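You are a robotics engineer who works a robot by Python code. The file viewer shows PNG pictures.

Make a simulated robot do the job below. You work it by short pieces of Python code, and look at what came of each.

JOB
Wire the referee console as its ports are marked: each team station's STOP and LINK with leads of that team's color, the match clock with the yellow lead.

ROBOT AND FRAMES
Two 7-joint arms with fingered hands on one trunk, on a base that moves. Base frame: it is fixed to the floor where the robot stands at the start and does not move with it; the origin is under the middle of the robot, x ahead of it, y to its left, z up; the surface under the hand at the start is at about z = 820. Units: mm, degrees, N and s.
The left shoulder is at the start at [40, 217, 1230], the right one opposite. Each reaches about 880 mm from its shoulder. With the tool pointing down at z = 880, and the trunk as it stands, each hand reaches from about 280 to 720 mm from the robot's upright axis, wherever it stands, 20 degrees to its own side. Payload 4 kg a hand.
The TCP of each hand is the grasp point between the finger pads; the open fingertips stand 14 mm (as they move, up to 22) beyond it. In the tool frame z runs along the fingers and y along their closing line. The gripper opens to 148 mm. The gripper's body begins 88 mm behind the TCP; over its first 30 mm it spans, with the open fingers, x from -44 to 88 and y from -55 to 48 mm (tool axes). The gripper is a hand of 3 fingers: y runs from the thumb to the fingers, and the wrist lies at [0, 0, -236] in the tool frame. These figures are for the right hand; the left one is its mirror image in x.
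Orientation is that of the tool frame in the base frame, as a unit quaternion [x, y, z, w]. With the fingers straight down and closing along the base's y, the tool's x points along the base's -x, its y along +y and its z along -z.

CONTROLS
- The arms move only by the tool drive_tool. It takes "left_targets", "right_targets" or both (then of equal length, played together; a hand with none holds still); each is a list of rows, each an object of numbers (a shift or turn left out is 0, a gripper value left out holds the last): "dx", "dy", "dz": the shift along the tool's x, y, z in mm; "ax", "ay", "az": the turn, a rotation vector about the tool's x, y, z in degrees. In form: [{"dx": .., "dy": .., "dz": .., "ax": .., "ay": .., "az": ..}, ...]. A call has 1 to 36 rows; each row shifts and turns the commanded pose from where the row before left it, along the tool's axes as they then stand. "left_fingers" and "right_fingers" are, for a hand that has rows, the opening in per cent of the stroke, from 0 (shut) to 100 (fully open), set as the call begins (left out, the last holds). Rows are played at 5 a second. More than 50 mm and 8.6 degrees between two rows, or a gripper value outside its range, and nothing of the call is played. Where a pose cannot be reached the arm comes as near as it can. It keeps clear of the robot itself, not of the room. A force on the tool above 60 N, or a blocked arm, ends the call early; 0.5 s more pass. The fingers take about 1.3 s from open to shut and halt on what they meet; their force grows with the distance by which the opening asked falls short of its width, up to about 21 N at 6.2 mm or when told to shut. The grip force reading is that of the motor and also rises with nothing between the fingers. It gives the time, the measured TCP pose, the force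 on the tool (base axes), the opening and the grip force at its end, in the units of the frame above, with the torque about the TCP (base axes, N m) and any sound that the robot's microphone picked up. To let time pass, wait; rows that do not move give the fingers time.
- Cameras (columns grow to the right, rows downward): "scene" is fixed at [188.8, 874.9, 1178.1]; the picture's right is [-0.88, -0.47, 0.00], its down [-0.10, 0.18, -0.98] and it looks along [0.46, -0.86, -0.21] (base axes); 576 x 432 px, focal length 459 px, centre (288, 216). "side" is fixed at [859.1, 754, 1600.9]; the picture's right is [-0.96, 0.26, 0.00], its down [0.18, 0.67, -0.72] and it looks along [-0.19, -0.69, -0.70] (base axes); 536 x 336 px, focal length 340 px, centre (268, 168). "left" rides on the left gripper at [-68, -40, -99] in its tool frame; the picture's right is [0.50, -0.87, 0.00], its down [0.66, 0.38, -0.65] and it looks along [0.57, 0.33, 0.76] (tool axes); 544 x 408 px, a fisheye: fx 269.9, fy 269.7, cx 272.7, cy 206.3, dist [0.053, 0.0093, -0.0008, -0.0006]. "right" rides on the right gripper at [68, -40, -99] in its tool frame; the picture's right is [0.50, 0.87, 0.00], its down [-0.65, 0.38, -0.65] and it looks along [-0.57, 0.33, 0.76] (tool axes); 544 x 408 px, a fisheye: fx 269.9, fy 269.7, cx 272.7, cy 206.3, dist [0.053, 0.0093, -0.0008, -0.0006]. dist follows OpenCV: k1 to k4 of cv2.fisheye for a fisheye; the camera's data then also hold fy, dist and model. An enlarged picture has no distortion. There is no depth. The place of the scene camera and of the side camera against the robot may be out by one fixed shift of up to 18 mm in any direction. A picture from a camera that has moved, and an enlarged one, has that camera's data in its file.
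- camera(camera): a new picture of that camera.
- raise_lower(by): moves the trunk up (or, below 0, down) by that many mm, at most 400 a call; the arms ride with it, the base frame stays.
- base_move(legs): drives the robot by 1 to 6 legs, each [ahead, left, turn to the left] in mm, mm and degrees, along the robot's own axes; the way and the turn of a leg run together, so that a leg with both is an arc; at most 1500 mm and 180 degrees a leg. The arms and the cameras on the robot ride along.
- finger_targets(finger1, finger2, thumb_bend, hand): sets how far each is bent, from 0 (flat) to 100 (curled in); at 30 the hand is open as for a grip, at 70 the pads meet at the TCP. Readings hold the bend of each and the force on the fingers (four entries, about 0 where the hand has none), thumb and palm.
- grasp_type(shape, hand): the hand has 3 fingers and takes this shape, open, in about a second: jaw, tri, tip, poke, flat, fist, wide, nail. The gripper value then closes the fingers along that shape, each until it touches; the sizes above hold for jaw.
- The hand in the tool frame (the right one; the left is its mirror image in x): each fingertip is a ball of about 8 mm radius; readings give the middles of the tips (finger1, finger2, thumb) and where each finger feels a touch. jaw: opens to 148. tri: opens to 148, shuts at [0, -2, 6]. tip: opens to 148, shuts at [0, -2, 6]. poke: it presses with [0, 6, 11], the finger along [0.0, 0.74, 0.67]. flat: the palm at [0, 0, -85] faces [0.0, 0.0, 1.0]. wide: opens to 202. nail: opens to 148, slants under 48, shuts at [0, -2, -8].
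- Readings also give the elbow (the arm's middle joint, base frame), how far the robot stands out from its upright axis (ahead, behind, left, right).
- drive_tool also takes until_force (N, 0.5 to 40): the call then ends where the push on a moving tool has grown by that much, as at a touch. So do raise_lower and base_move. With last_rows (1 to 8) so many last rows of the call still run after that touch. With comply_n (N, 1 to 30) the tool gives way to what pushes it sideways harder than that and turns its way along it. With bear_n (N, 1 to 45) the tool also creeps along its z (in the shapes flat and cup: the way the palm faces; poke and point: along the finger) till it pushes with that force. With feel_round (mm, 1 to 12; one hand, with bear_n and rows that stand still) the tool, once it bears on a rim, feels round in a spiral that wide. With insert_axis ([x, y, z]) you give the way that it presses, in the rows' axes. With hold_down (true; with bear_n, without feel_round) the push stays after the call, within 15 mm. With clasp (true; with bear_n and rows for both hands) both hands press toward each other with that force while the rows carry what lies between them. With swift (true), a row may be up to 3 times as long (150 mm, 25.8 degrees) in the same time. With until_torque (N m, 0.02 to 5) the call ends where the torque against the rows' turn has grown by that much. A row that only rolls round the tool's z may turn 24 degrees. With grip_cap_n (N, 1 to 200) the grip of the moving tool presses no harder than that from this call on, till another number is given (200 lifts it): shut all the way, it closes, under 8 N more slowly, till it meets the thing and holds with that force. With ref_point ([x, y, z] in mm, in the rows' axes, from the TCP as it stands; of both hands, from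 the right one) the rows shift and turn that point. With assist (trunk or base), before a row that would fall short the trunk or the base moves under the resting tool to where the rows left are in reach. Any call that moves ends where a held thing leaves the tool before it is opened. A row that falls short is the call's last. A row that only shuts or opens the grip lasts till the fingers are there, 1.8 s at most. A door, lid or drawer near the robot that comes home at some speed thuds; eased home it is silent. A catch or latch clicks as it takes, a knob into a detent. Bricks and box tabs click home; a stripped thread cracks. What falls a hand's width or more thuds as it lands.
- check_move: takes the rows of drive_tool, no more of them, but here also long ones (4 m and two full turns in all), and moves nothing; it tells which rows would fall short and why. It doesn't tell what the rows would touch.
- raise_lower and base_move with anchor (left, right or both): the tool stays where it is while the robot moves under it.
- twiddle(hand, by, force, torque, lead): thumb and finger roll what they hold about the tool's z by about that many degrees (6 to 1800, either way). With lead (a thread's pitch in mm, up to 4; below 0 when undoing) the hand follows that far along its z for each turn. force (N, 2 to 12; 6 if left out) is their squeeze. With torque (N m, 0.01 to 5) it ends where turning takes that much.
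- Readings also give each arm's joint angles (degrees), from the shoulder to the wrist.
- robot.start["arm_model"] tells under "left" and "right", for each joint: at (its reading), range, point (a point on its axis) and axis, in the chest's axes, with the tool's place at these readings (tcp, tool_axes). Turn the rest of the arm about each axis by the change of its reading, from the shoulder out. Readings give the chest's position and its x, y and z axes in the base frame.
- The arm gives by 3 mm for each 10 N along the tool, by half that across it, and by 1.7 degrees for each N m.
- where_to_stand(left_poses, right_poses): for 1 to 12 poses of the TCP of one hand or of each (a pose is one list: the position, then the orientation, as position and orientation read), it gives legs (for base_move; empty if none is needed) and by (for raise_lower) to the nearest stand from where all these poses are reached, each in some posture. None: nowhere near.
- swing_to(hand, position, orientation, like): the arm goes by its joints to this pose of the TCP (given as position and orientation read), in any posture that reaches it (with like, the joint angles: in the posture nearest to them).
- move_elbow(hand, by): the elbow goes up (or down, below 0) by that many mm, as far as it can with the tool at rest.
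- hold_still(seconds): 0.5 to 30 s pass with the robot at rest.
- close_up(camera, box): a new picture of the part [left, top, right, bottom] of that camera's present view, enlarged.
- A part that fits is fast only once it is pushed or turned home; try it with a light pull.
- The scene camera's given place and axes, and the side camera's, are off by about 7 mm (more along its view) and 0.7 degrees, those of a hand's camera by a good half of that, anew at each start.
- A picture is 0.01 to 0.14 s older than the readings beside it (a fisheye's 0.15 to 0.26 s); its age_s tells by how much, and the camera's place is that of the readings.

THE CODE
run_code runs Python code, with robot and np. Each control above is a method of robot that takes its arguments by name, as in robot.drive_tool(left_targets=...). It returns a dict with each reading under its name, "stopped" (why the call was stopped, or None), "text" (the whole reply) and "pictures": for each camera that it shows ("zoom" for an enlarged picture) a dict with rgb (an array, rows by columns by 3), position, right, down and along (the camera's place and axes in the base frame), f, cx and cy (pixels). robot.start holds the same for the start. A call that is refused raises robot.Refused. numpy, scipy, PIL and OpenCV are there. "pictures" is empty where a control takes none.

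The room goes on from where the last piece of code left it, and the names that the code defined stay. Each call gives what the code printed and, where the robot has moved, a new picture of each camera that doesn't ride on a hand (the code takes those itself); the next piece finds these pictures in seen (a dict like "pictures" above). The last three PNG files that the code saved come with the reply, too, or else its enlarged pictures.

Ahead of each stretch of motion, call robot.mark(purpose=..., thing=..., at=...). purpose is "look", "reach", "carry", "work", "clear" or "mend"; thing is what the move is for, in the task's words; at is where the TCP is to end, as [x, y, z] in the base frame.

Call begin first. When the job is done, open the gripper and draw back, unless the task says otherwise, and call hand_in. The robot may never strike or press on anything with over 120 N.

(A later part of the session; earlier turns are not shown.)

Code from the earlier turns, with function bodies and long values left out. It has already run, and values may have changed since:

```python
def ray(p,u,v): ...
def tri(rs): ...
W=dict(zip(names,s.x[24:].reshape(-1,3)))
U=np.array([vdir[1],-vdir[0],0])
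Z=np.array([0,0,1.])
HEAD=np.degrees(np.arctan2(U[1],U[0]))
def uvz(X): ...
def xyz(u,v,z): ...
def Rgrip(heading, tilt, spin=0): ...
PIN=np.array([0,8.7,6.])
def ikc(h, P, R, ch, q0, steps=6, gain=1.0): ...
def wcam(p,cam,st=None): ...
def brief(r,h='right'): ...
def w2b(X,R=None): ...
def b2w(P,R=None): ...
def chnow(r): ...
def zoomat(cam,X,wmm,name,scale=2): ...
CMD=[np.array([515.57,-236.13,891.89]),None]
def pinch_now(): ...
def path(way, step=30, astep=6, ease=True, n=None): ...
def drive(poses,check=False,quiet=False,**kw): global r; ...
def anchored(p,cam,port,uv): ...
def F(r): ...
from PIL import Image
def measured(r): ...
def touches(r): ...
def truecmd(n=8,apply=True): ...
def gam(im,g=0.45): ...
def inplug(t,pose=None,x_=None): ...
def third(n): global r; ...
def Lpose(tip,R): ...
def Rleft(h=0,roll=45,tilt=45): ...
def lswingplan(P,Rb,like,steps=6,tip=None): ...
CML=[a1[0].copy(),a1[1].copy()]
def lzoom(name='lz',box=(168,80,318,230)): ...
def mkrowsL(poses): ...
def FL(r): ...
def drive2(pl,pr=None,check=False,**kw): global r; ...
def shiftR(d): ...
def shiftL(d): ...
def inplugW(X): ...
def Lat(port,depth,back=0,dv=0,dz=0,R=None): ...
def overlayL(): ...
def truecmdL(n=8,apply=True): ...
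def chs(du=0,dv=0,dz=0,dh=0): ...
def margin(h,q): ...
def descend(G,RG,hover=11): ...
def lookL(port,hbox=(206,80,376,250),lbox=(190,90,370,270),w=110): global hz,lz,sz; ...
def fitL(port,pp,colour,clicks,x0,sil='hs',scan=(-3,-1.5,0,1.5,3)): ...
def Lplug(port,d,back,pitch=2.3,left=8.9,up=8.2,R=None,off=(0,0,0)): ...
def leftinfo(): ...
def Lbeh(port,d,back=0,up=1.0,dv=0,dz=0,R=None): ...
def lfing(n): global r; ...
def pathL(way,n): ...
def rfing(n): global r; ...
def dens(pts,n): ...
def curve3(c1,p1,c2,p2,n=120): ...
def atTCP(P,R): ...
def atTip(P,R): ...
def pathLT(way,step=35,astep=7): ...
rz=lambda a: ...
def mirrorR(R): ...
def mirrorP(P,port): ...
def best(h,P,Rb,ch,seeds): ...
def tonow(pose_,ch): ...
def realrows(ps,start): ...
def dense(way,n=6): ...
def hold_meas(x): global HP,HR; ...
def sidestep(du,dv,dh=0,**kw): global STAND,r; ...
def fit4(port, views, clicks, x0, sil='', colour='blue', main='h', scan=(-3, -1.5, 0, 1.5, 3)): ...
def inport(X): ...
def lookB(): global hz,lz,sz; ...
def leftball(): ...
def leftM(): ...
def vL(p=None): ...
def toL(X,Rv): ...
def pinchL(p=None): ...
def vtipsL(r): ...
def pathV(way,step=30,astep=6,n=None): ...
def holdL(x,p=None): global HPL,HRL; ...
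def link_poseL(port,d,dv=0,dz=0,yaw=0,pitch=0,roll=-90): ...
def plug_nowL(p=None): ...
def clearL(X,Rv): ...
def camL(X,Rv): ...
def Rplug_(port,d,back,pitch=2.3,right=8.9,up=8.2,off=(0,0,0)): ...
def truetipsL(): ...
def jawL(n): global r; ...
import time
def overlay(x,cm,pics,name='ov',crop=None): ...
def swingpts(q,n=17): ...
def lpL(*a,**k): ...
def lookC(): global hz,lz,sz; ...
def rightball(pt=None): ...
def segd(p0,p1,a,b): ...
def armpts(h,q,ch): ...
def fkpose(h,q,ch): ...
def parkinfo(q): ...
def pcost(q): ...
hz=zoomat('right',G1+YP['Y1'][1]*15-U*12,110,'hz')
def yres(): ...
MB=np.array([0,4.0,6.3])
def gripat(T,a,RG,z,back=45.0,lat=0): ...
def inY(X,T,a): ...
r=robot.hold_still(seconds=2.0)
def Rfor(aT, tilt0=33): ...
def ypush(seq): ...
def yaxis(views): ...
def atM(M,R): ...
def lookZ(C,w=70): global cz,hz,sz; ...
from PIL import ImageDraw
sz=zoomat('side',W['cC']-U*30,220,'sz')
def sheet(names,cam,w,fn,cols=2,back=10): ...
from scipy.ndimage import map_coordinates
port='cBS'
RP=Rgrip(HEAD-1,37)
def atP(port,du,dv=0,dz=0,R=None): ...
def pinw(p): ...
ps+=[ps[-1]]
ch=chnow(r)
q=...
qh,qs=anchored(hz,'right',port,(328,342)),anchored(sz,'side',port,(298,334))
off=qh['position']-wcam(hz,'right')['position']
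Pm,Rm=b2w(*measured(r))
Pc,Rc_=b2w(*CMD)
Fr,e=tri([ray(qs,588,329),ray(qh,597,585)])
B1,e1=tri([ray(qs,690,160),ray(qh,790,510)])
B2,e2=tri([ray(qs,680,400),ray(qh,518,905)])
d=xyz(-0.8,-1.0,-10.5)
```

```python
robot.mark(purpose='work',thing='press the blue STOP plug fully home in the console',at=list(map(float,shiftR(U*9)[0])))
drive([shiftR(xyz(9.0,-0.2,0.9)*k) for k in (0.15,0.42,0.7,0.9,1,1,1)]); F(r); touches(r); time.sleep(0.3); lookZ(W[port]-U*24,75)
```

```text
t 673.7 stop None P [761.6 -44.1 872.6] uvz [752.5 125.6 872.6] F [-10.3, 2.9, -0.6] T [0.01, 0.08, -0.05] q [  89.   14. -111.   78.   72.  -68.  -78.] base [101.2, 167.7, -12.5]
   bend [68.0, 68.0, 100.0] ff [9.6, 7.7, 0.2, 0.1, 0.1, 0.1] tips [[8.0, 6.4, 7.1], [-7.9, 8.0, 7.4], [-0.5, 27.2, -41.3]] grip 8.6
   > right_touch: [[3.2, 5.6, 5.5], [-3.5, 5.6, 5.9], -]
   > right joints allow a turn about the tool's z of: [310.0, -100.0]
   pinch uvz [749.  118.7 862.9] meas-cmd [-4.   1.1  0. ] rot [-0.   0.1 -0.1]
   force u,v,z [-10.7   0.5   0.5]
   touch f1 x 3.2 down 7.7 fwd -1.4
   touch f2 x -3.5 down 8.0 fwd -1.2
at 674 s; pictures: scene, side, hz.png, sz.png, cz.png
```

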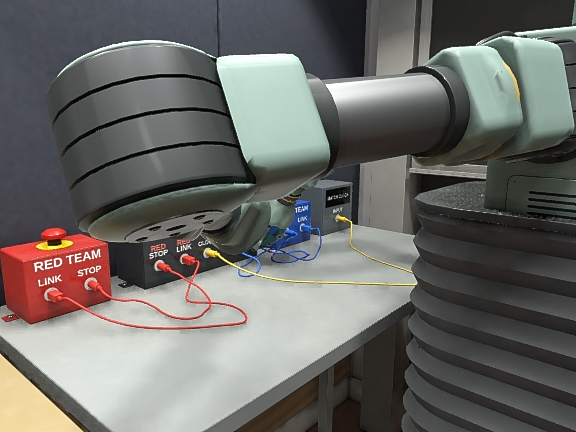

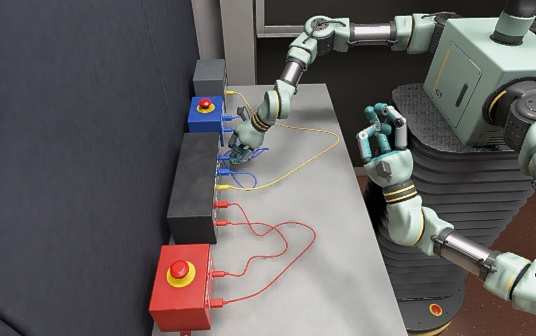

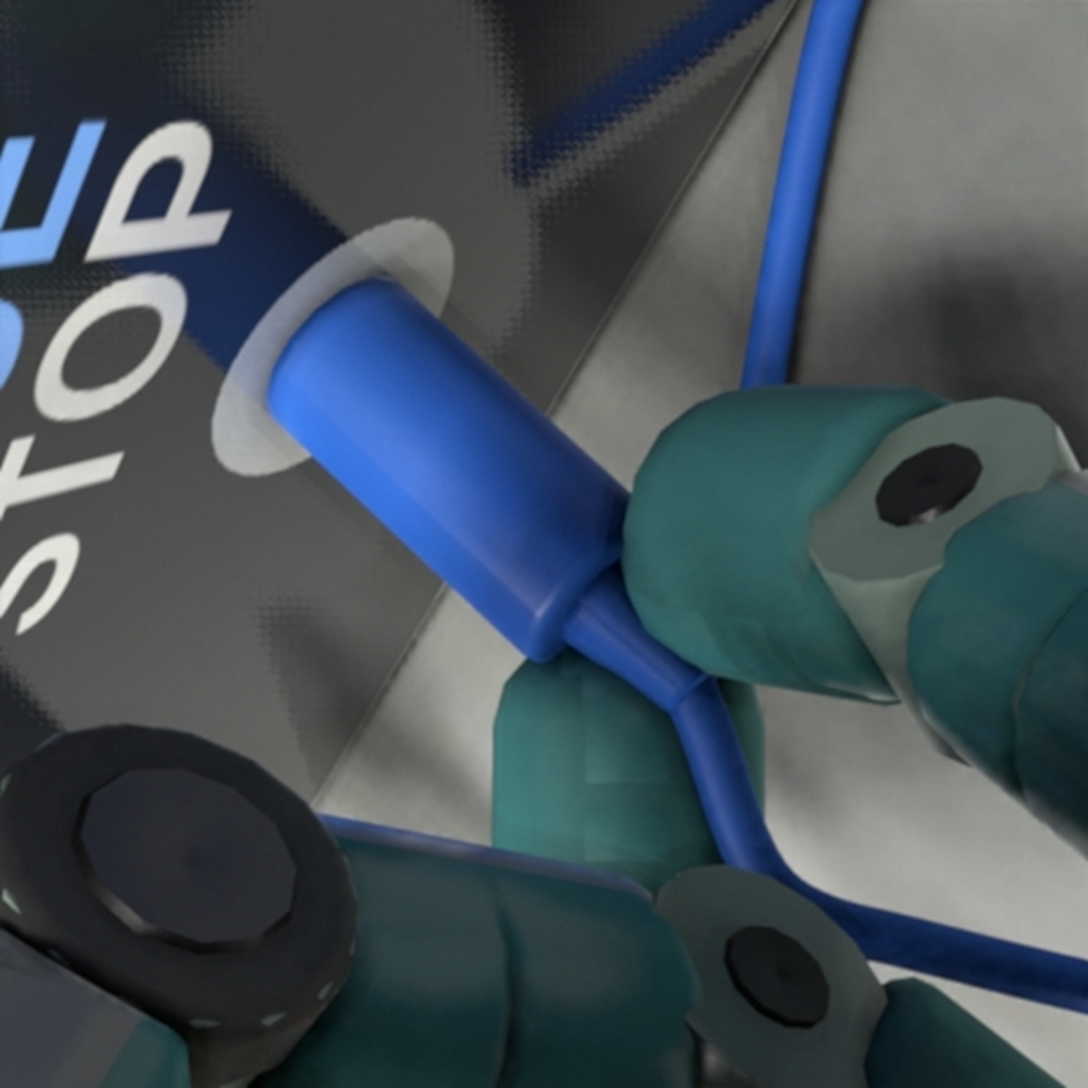

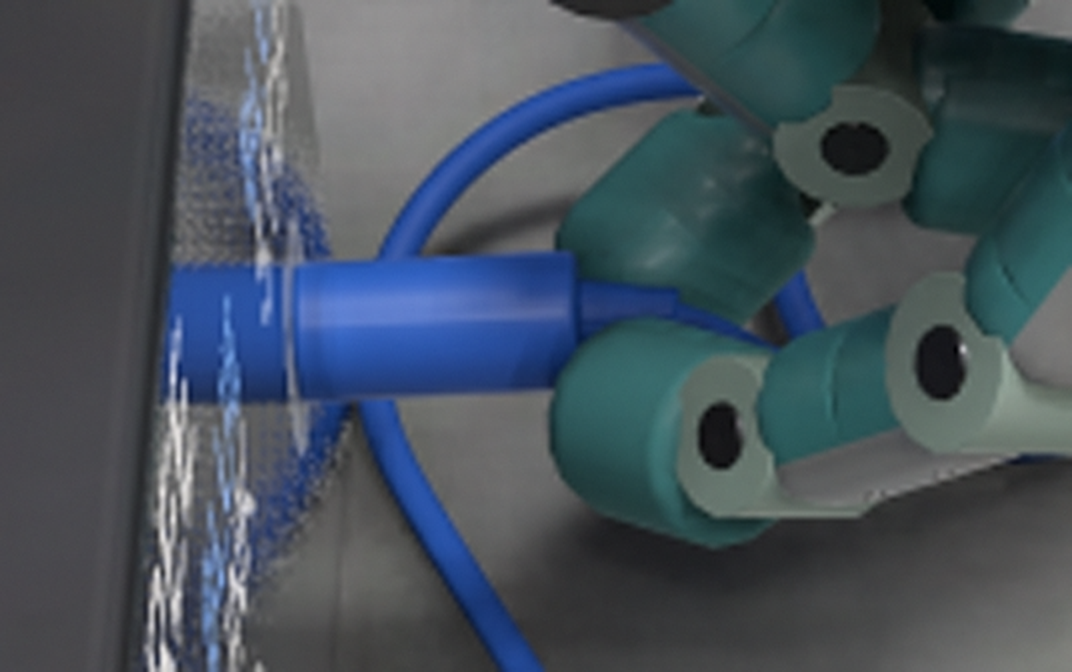

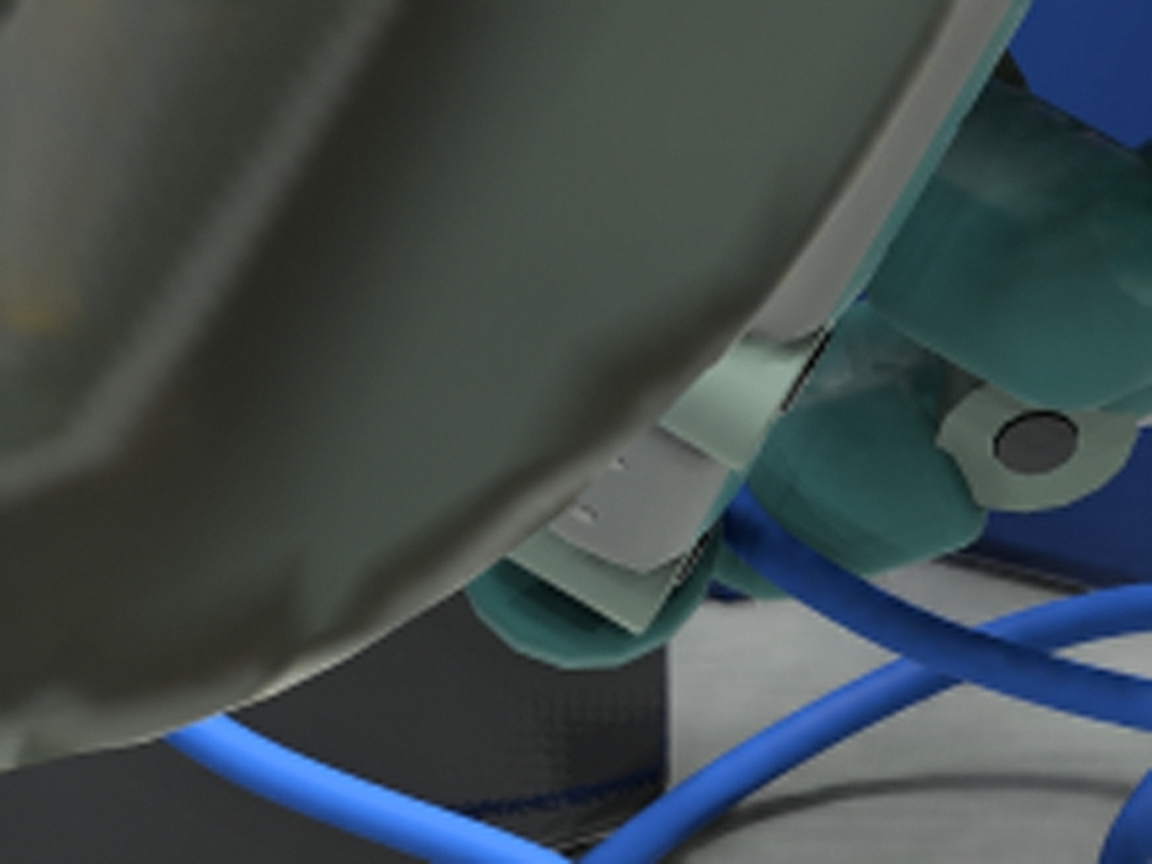

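```python
robot.mark(purpose='clear',thing='blue STOP plug in the console',at=list(map(float,shiftR(xyz(-12,0,25))[0])))
drive([shiftR(xyz(-6.0,0.2,-0.7)*k) for k in (0.4,0.8,1)],quiet=True); F(r)
rfing(64); k1=zoomat('side',W[port]-U*24,105,'k1',1)
X0,R0=pinch_now(); port='bS'
ps=path([(X0+xyz(-4,0,22),RP),(X0+xyz(-18,-35,45),RP),pinw(atP(port,-52,30,42)),pinw(atP(port,-41,1,26)),pinw(atP(port,-37,0,10))],step=26,astep=6); ps+=[ps[-1]]; print(len(ps))
drive(ps,check=True)
robot.mark(purpose='reach',thing='blue STOP plug in the blue station, to press it fully home',at=list(map(float,atP(port,-36)[0])))
drive(ps); F(r); touches(r); time.sleep(0.3); lookZ(W[port]-U*24,75)
```

```text
pinch uvz [747.4 119.4 862.1] meas-cmd [ 0.3  0.6 -0.1] rot [-0.1 -0.1 -0.1]
   force u,v,z [-2.9  1.1  0. ]
   t 676.1 [64.0, 64.0, 100.0] [[16.7, 10.3, 5.9], [-17.5, 9.8, 6.0]] ff [0.0, 0.0, 0.1, 0.1, 0.0, 0.0]
   force u,v,z [-0.5  0.4  0.1]
11
check: every row is in reach
right fingertips at the last pose, as now bent (base frame): [[717.0, -201.0, 872.0], [725.0, -169.0, 872.0], [680.0, -175.0, 897.0]]
t 678.7 stop None P [ 726.3 -186.6  882.3] uvz [749.6 -21.2 882.3] F [0.1, -0.1, -0.4] T [-0.02, 0.0, 0.0] q [  91.   34. -113.   88.   69.  -60.  -88.] base [101.3, 167.7, -12.5]
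   bend [64.0, 64.0, 100.0] ff [0.0, 0.1, 0.1, 0.0, 0.0, 0.0] tips [[16.7, 10.3, 5.9], [-17.5, 9.8, 6.0], [0.3, 27.9, -38.2]] grip 0.0
   > right joints allow a turn about the tool's z of: [280.0, -90.0]
   pinch uvz [745.7 -28.1 872.7] meas-cmd [ 0.4 -1.4  0.6] rot [-0.3 -0.2 -0.1]
   force u,v,z [ 0.1 -0.1 -0.4]
at 679 s; pictures: scene, side, hz.png, sz.png, cz.png
```

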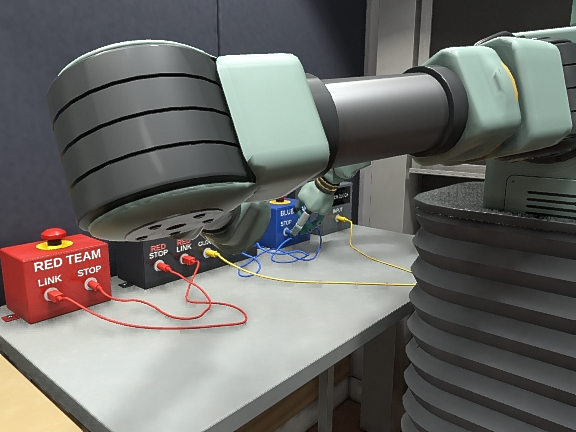

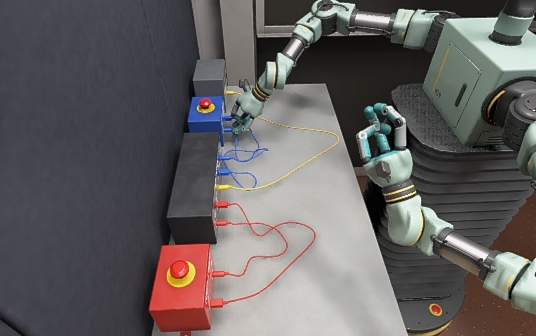

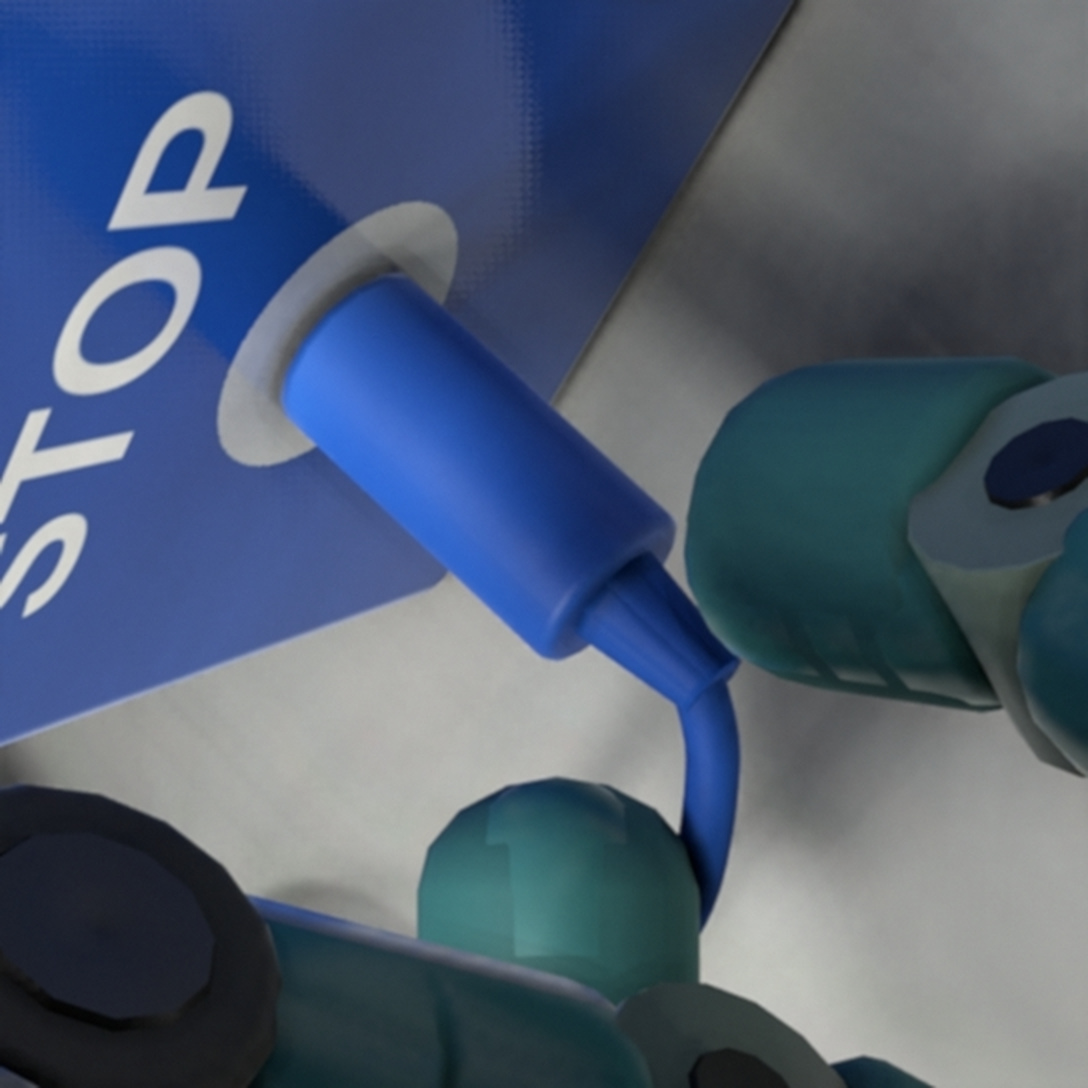

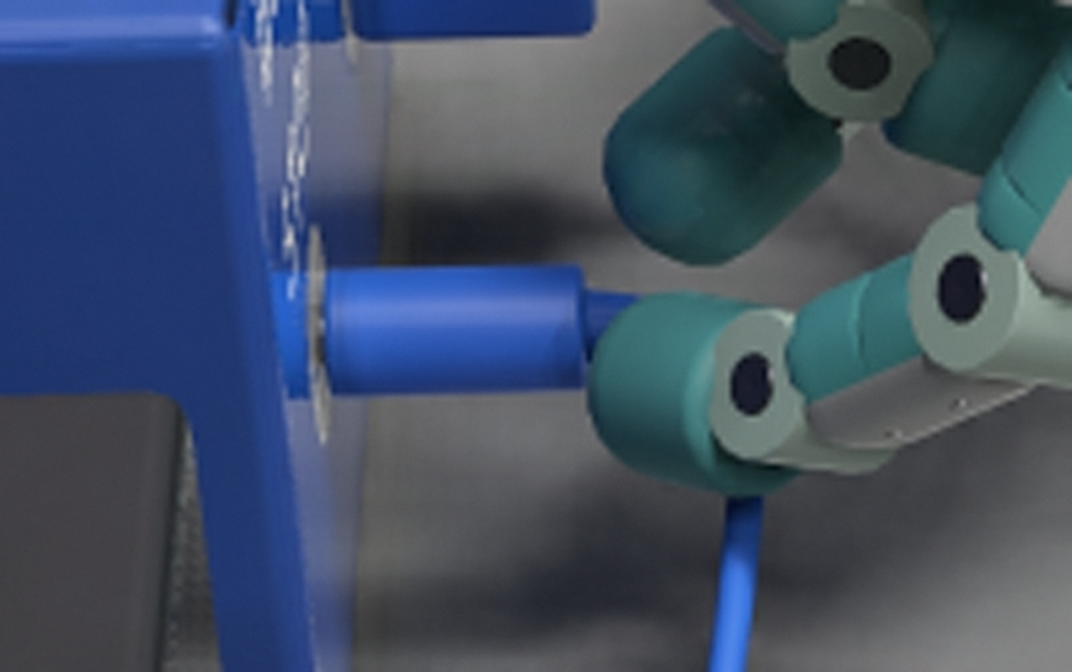

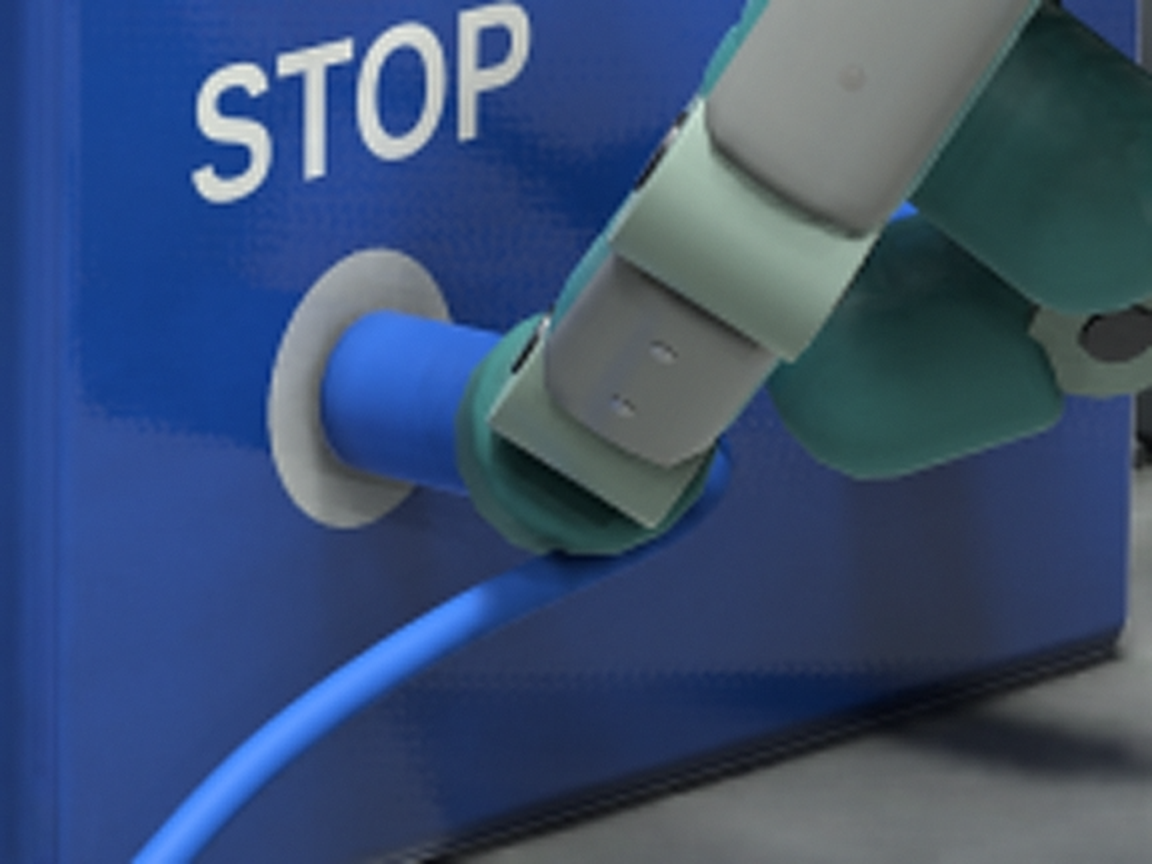

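```python
truecmd()
qh=anchored(hz,'right',port,(340,340)); off=qh['position']-wcam(hz,'right')['position']
Pm,Rm=b2w(*measured(r)); Pc,Rc_=b2w(*CMD); mb=uvz(Pm+off+Rm@MB-W[port])
print('MB cmd',uvz(Pc+Rc_@MB-W[port]),'meas',uvz(Pm+Rm@MB-W[port]),'anchored',mb)
d=xyz(*(np.array([-35.2,0.5,1.4])-mb)); print(uvz(d))
assert np.linalg.norm(d+Z*10)<5
drive([shiftR(d*k) for k in (0.3,0.7,0.93,1,1)],quiet=True); F(r); touches(r)
if max(r['right_finger forces'][:2])<2.5: rfing(70.5)
time.sleep(0.3); lookZ(W[port]-U*24,75)
```

```text
true cmd - CMD [-0.1 -0.2  0. ] sd 0.27
   right port residual [0.2 1.4 0.9]
MB cmd [-37.1  -0.2  10. ] meas [-36.2  -1.3  10.6] anchored [-36.    0.   11.5]
[  0.8   0.5 -10.1]
   pinch uvz [746.  -28.6 862.2] meas-cmd [-0.1 -2.   0.2] rot [-0.2 -0.1 -0.1]
   force u,v,z [-0.4  0.1  1.9]
   t 681.5 [69.0, 69.0, 100.0] [[9.0, 4.0, 6.6], [-8.3, 4.2, 7.3]] ff [7.7, 5.6, 0.0, 0.1, 0.0, 0.0]
   touch f1 x 3.1 down 7.6 fwd 2.1
   touch f2 x -4.2 down 8.7 fwd 1.9
   force u,v,z [-1.1  0.3  0.1]
at 682 s; pictures: scene, side, hz.png, sz.png, cz.png
```

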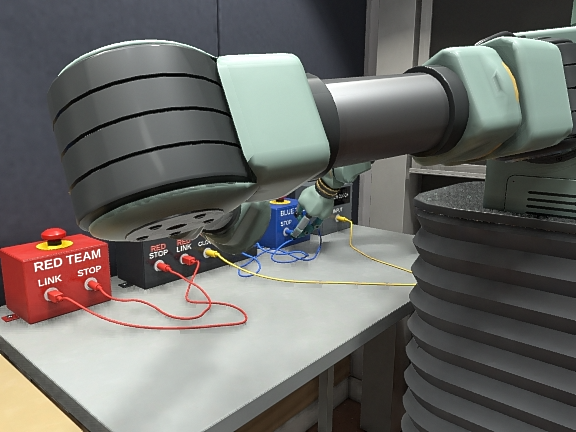

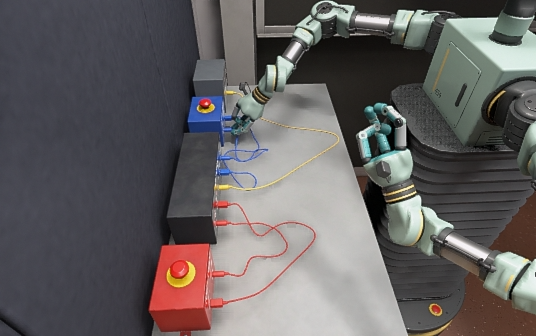

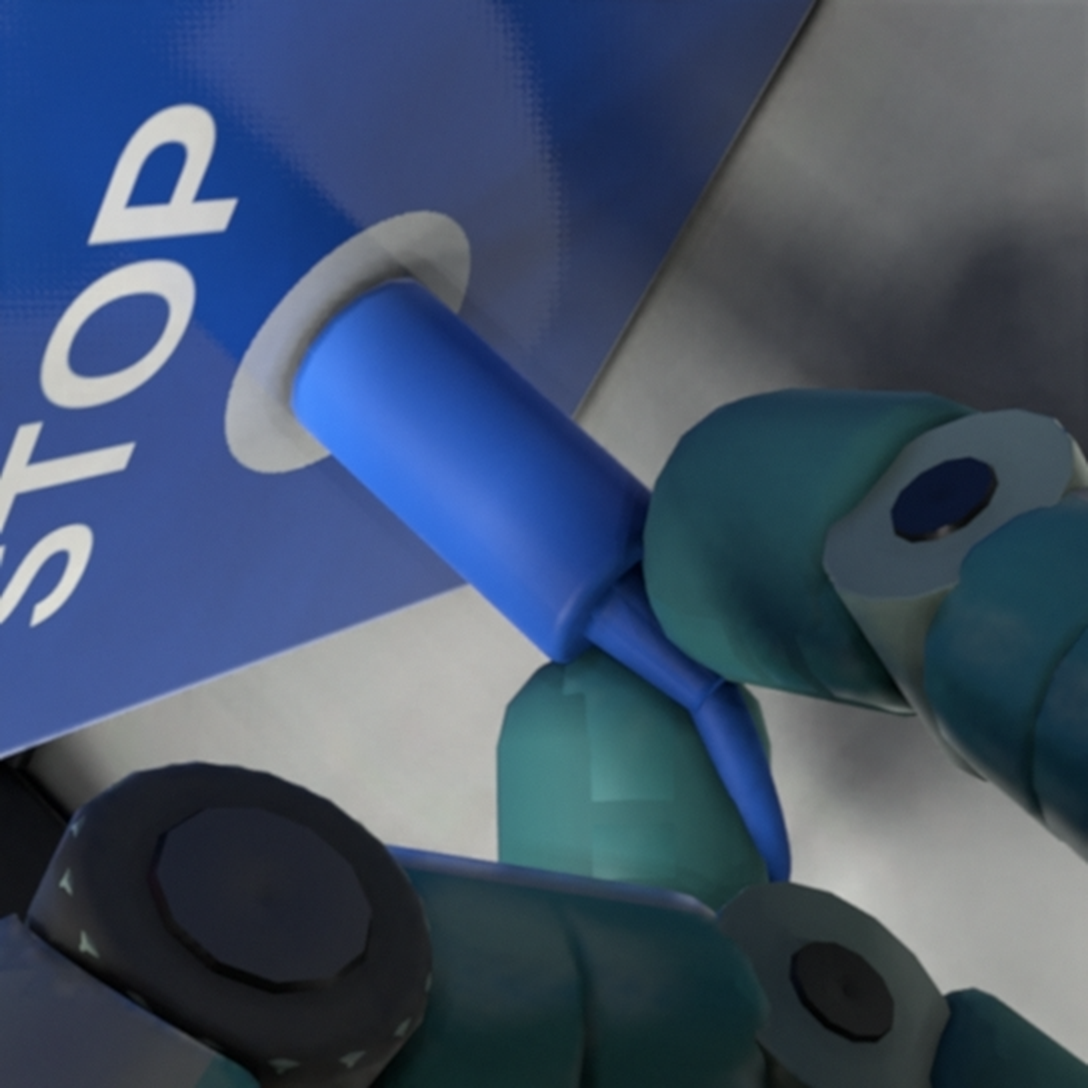

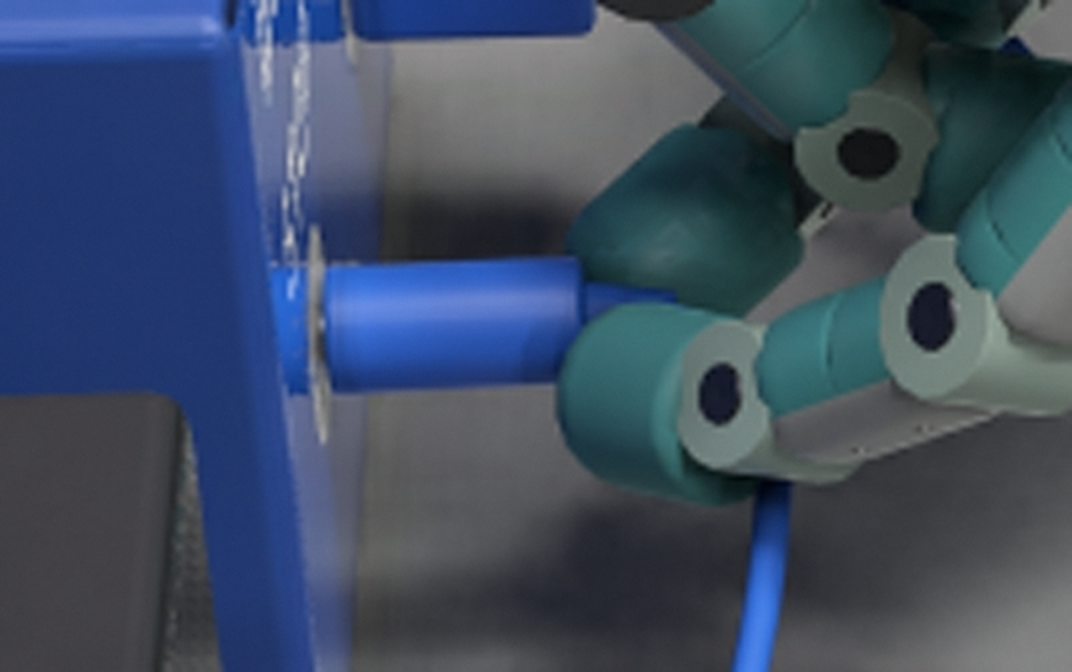

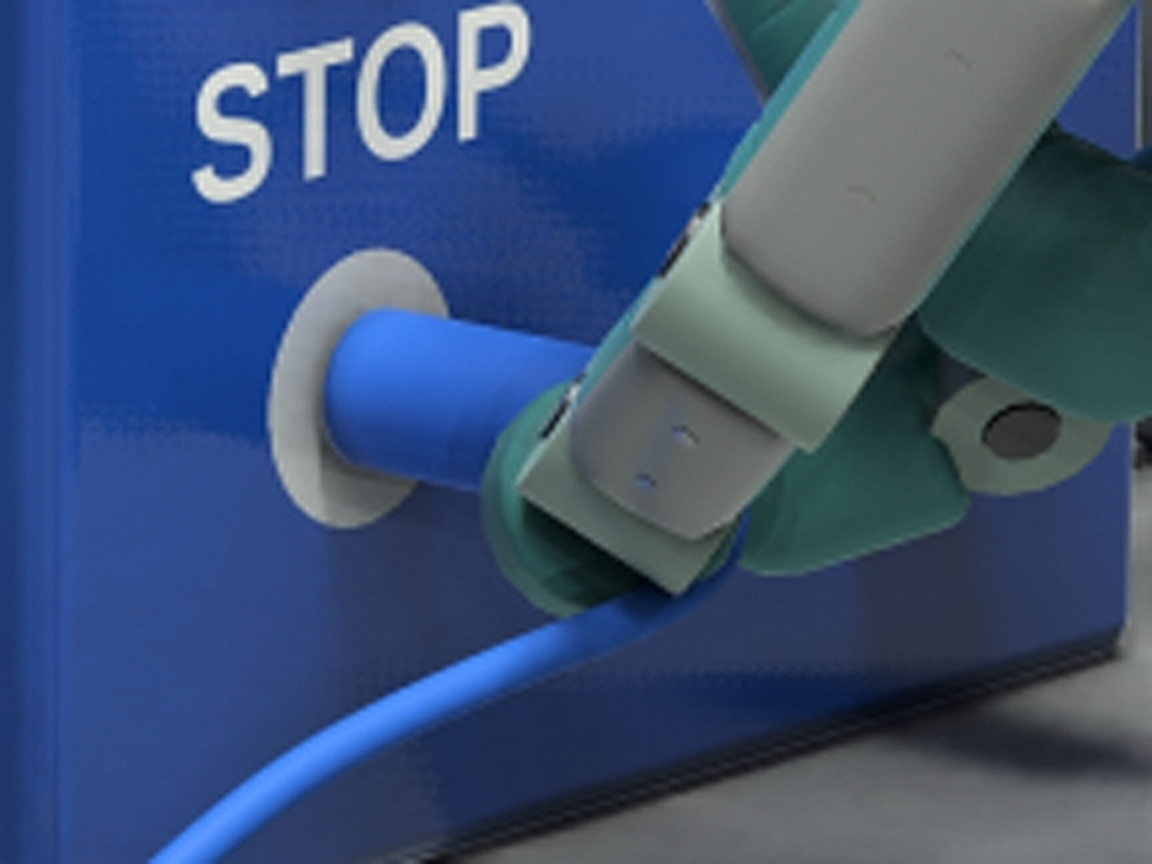

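```python
robot.mark(purpose='work',thing='press the blue STOP plug fully home in the blue station',at=list(map(float,shiftR(U*7.5)[0])))
drive([shiftR(xyz(7.5,0,0.5)*k) for k in (0.15,0.42,0.7,0.9,1,1,1)]); F(r); touches(r); time.sleep(0.3); lookZ(W[port]-U*24,75)
```

```text
t 683.5 stop None P [ 727.5 -186.9  870.8] uvz [750.8 -21.2 870.8] F [-13.1, 3.3, -0.1] T [0.06, 0.11, 0.01] q [  90.   33. -113.   85.   68.  -59.  -90.] base [101.3, 167.7, -12.5]
   bend [69.0, 69.0, 100.0] ff [6.6, 10.4, 0.0, 0.0, 0.0, 0.0] tips [[9.3, 3.5, 6.1], [-9.0, 3.0, 8.0], [0.1, 28.4, -42.4]] grip 8.1
   > right_touch: [[4.2, 1.0, 6.9], [-5.9, -0.6, 8.5], -]
   > right joints allow a turn about the tool's z of: [280.0, -90.0]
   pinch uvz [747.6 -27.6 860.7] meas-cmd [-5.6  0.2 -1.9] rot [-0.   0.4 -0. ]
   force u,v,z [-10.9   0.1   0.1]
   touch f1 x 4.2 down 6.2 fwd 3.1
   touch f2 x -5.9 down 6.6 fwd 5.4
at 683 s; pictures: scene, side, hz.png, sz.png, cz.png
```

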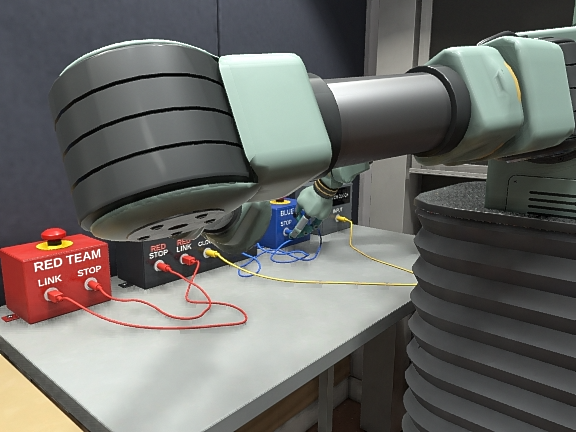

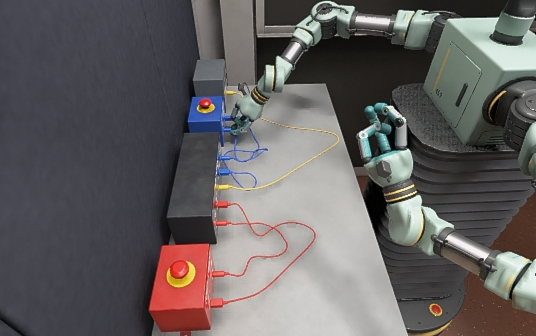

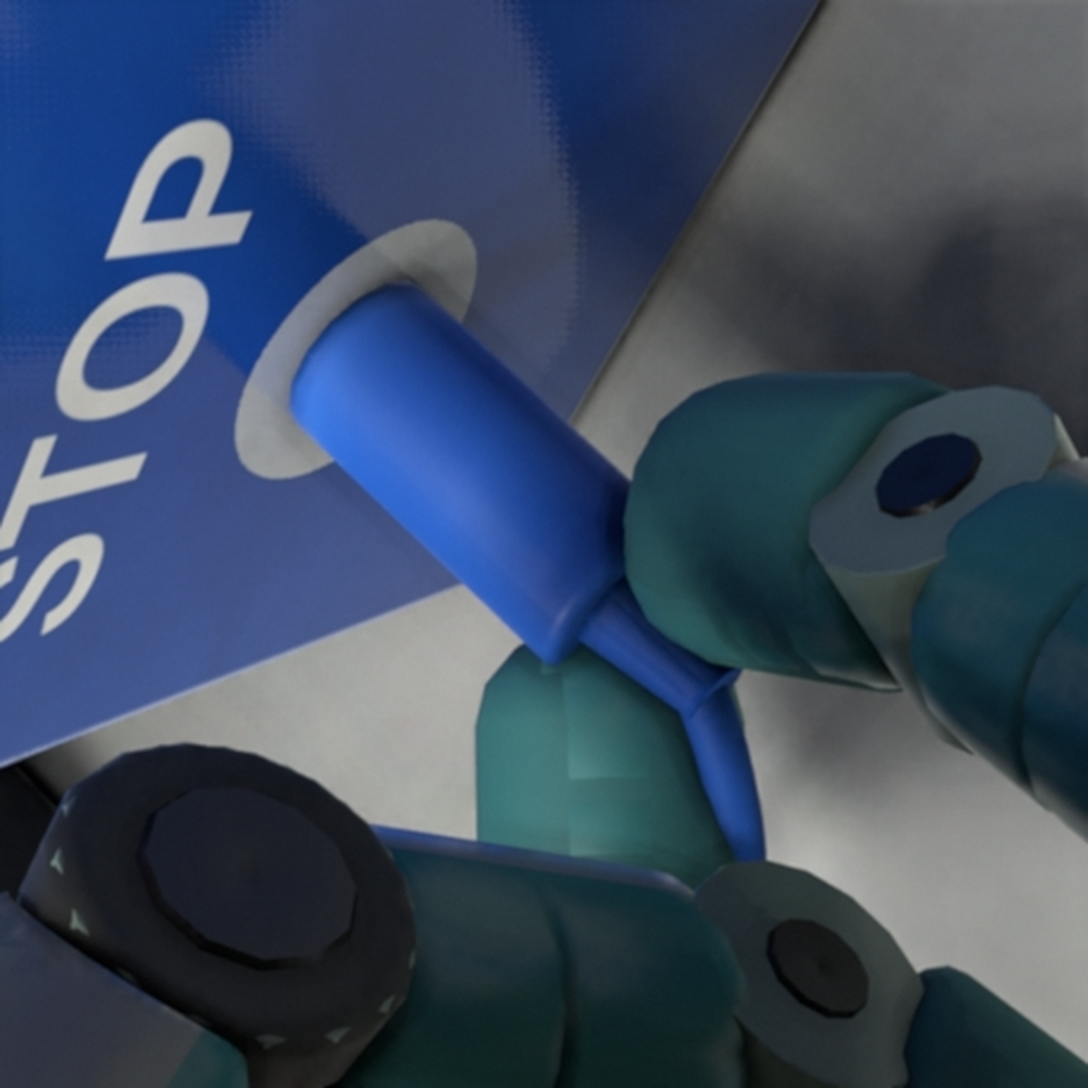

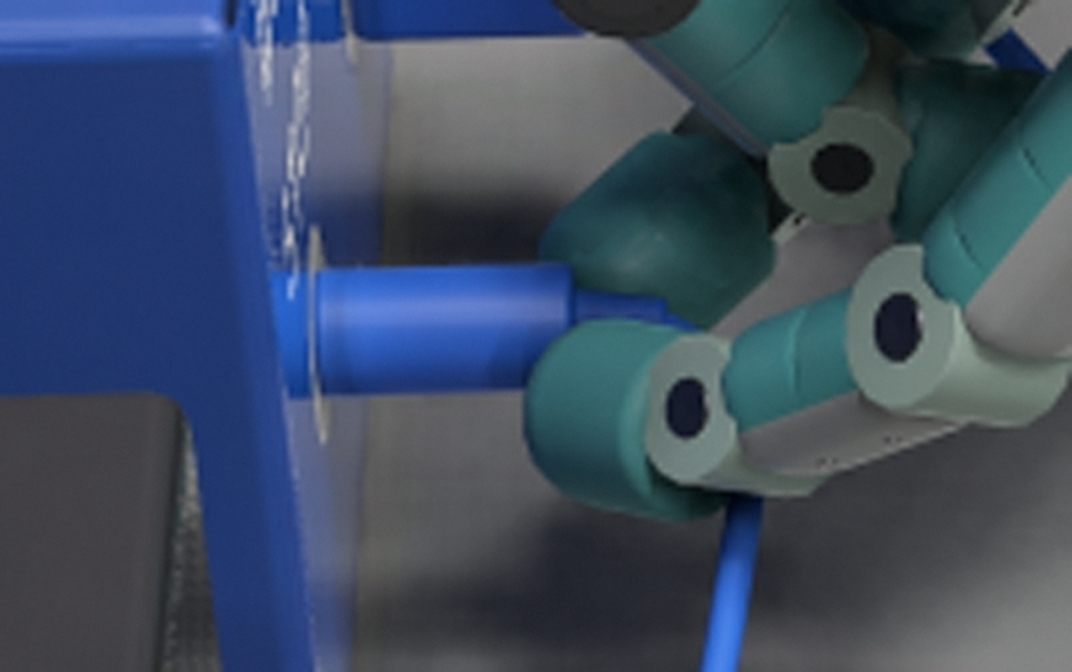

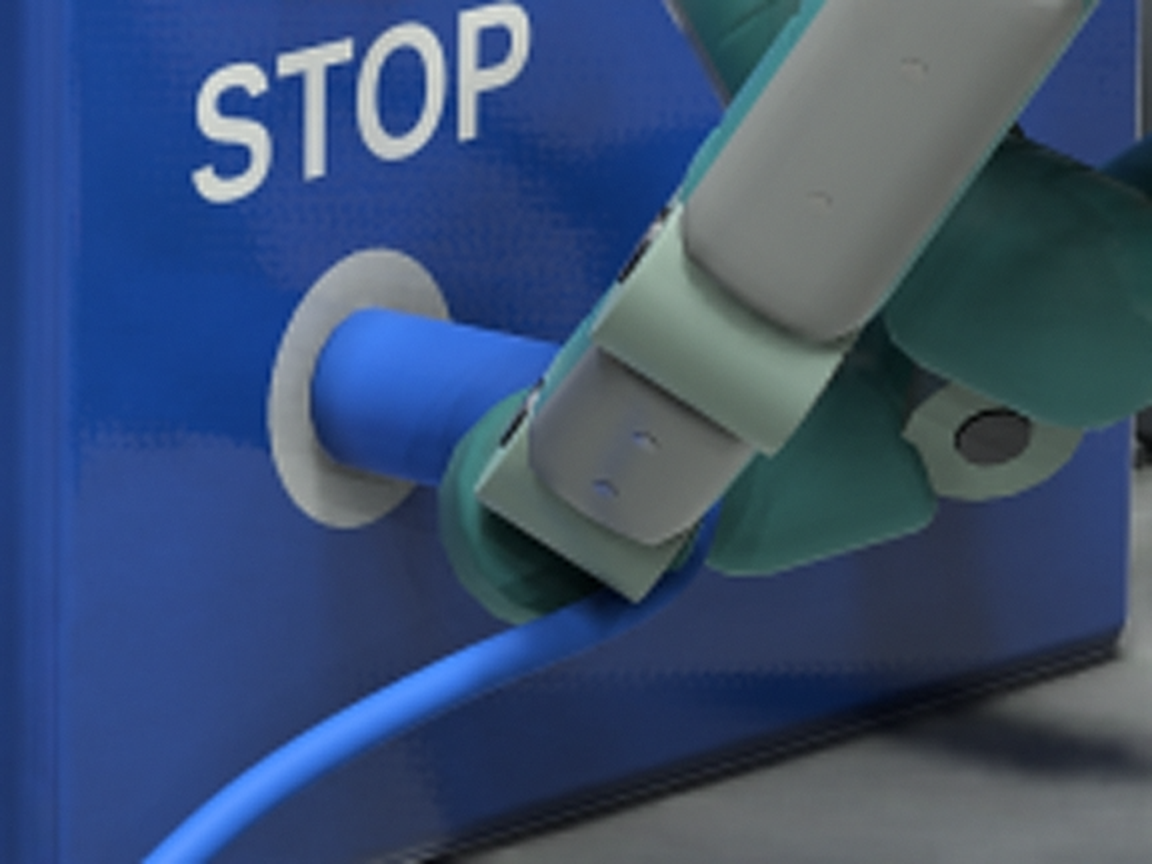

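```python
X0,R0=pinch_now(); XE=xyz(640,-40,955)
robot.mark(purpose='clear',thing='blue STOP plug in the blue station',at=list(map(float,w2b(XE-RP@PIN,RP)[0])))
drive([shiftR(xyz(-4.6,0,0)*k) for k in (0.4,0.8,1)],quiet=True); F(r)
rfing(66)
if max(r['right_finger forces'][:2])>2.5: rfing(64.5)
X0,R0=pinch_now()
ps=path([(X0+xyz(-1,0,20),RP),(X0+xyz(-30,-2,58),RP),(XE,RP)],step=24,astep=6); print(len(ps))
drive(ps,check=True); drive(ps); F(r); touches(r); time.sleep(0.3)
def depthsheet(names,fn):
    ims=[]
    for n in names:
        q=zoomat('side',W[n]-U*12,55,None,2); qq=wcam(q,'side')
        los=W[n]-qq['position']; los-=U*(los@U); los/=np.linalg.norm(los); s_=np.cross(U,los)
        us=np.arange(6,-42,-0.05); ss=np.arange(-12,12,0.05)
        P=W[n][None,None]+us[None,:,None]*U+ss[:,None,None]*s_
        D=P-qq['position']; x=D@qq['right']/(D@qq['along'])*qq['f']+qq['cx']; y=D@qq['down']/(D@qq['along'])*qq['f']+qq['cy']
        im=np.stack([map_coordinates(q['rgb'][...,c].astype(float),[y-.5,x-.5],order=1) for c in range(3)],-1).astype(np.uint8)
        im=Image.fromarray(im).resize((576,288),Image.LANCZOS); d=ImageDraw.Draw(im); d.text((5,5),n,fill=(255,255,255))
        for u_ in (0,-28.4): xx=(6-u_)*12; d.line([(xx,0),(xx,40)],fill=(0,255,0)); d.line([(xx,248),(xx,288)],fill=(0,255,0))
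        ims.append(im)
    S=Image.new('RGB',(1152,288*((len(ims)+1)//2)))
    for i,im in enumerate(ims): S.paste(im,((i%2)*576,(i//2)*288))
    S.save(fn)
depthsheet(['cBS','bS','cBL','bL','cC','kI'],'sa.png')
```

```text
pinch uvz [746.7 -27.2 860.1] meas-cmd [-2.  -0.3 -2.5] rot [-0.2  0.2 -0.1]
   force u,v,z [-7.4 -0.   0.1]
   t 685.6 [66.0, 66.0, 100.0] [[13.9, 6.9, 5.6], [-14.5, 7.1, 5.9]] ff [0.1, 0.0, 0.0, 0.0, 0.0, 0.1]
   force u,v,z [-1.5 -0.1  0.1]
9
check: every row is in reach
right fingertips at the last pose, as now bent (base frame): [[614.0, -189.0, 956.0], [621.0, -162.0, 956.0], [575.0, -165.0, 978.0]]
t 687.9 stop None P [ 619.5 -177.   964.7] uvz [643.3 -35.5 964.7] F [0.0, -0.6, -1.0] T [0.0, 0.01, -0.03] q [ 103.   46. -114.  117.   74.  -77.  -73.] base [101.3, 167.7, -12.5]
   bend [66.0, 66.0, 100.0] ff [0.0, 0.1, 0.0, 0.0, 0.0, 0.1] tips [[14.5, 8.3, 6.7], [-13.5, 8.0, 5.8], [0.3, 29.4, -38.1]] grip 0.2
   > right joints allow a turn about the tool's z of: [250.0, -110.0]
   pinch uvz [639.7 -40.7 954.7] meas-cmd [-0.5 -0.6 -0.3] rot [-0.2 -0.2 -0.2]
   force u,v,z [ 0.1 -0.6 -1. ]
at 688 s; pictures: scene, side, sa.png
```

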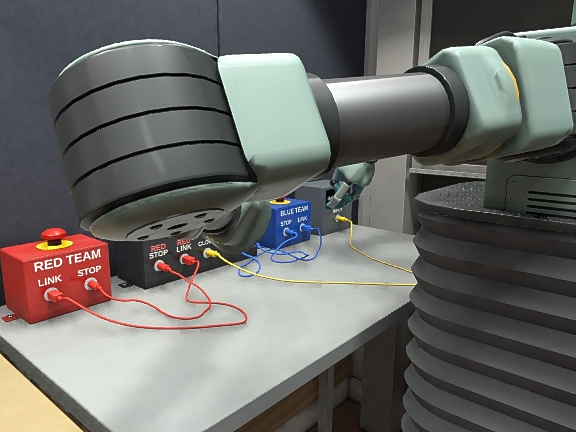

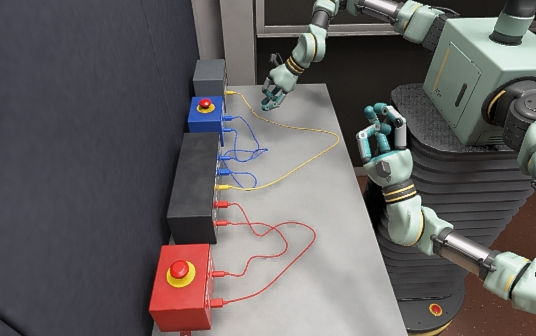

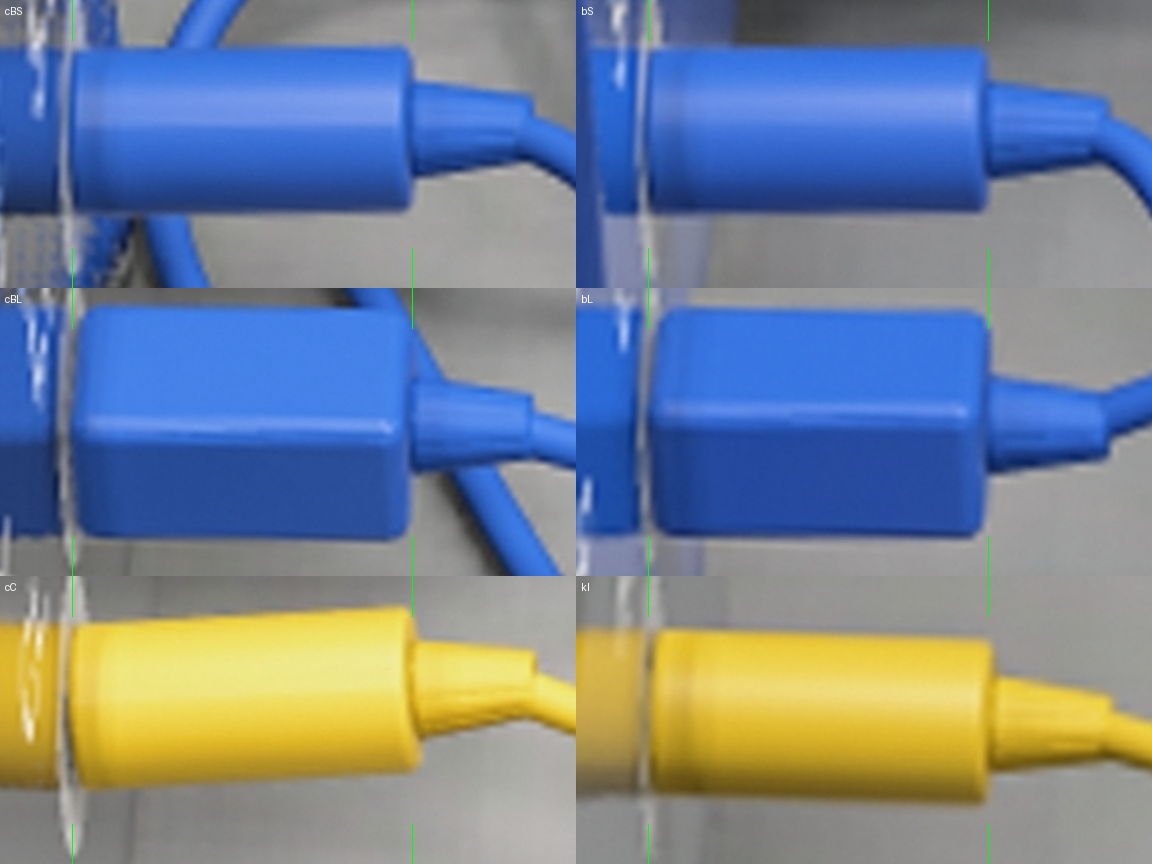

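```python
print('elbow',uvz(b2w(np.array(r['right_elbow']))))
ps=path([(xyz(590,-5,1010),RP)],step=18,astep=6); ps+=[ps[-1]]*2; pl=[tuple(CML)]*len(ps); print(len(ps))
ch=chnow(r); q=np.array(r['right_joint angles'])
for p_ in ps: q,e,el=ikc('right',*p_,ch,q,0)
print('end elbow',uvz(armpts('right',q,ch)[1]),q.round())
drive2(pl,ps,check=True)
if uvz(armpts('right',q,ch)[1])[1]>-520:
    robot.mark(purpose='clear',thing='wired console and stations',at=list(map(float,ps[-1][0])))
    drive2(pl,ps,left_fingers=100,right_fingers=100); brief(r)
```

```text
elbow [ 375.5 -280.1 1230.9]
8
end elbow [ 374.8 -261.8 1279.3] [ 112.   43. -113.  127.   84.  -86.  -63.]
check: every row is in reach
left fingertips at the last pose, as now bent (base frame): [[491.0, 304.0, 1177.0], [505.0, 253.0, 1192.0], [508.0, 283.0, 1216.0]]
right fingertips at the last pose, as now bent (base frame): [[573.0, -143.0, 1010.0], [579.0, -116.0, 1010.0], [534.0, -119.0, 1033.0]]
t 689.7 stop None P [ 517.3  269.3 1200.2] uvz [ 444.8  377.1 1200.2] F [-0.6, -0.5, 0.2] T [0.0, -0.03, -0.01] q [  75.   78. -101.  131.   41.   65.  159.] base [101.3, 167.7, -12.5]
   bend [30.0, 30.0, 30.0] ff [0.0, 0.0, 0.1, 0.0, 0.1, 0.0] tips [[-71.4, 40.8, 6.1], [71.5, 41.1, 6.0], [-0.4, -82.2, 5.9]] grip 0.1
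   > left joints allow a turn about the tool's z of: [360.0, -10.0]
   > right joints allow a turn about the tool's z of: [230.0, -110.0]
   left meas-cmd [-0.4  1.1 -0.3] | right [-0.9  0.3  0.8] ff [0.0, 0.0, 0.0, 0.0, 0.0, 0.0]
   left force u,v,z [-0.3 -0.2  0.1] ff [0.0, 0.0, 0.1, 0.0, 0.1, 0.0] touch None
   force u,v,z [ 0.1 -0.3  0.2]
t 689.7 stop None P [ 578.2 -129.3 1020.4] uvz [ 592.5    1.9 1020.4] F [0.3, 0.0, -0.4] T [0.02, 0.0, -0.01] q [ 112.   43. -113.  128.   85.  -87.  -61.] base [101.3, 167.7, -12.5]
   bend [30.0, 30.0, 30.0] ff [0.0, 0.0, 0.0, 0.0, 0.0, 0.0] tips [[71.2, 40.6, 6.2], [-70.6, 41.0, 6.1], [0.7, -82.0, 5.1]] grip 0.0
   > left joints allow a turn about the tool's z of: [360.0, -10.0]
   > right joints allow a turn about the tool's z of: [230.0, -110.0]
at 690 s; pictures: scene, side
```

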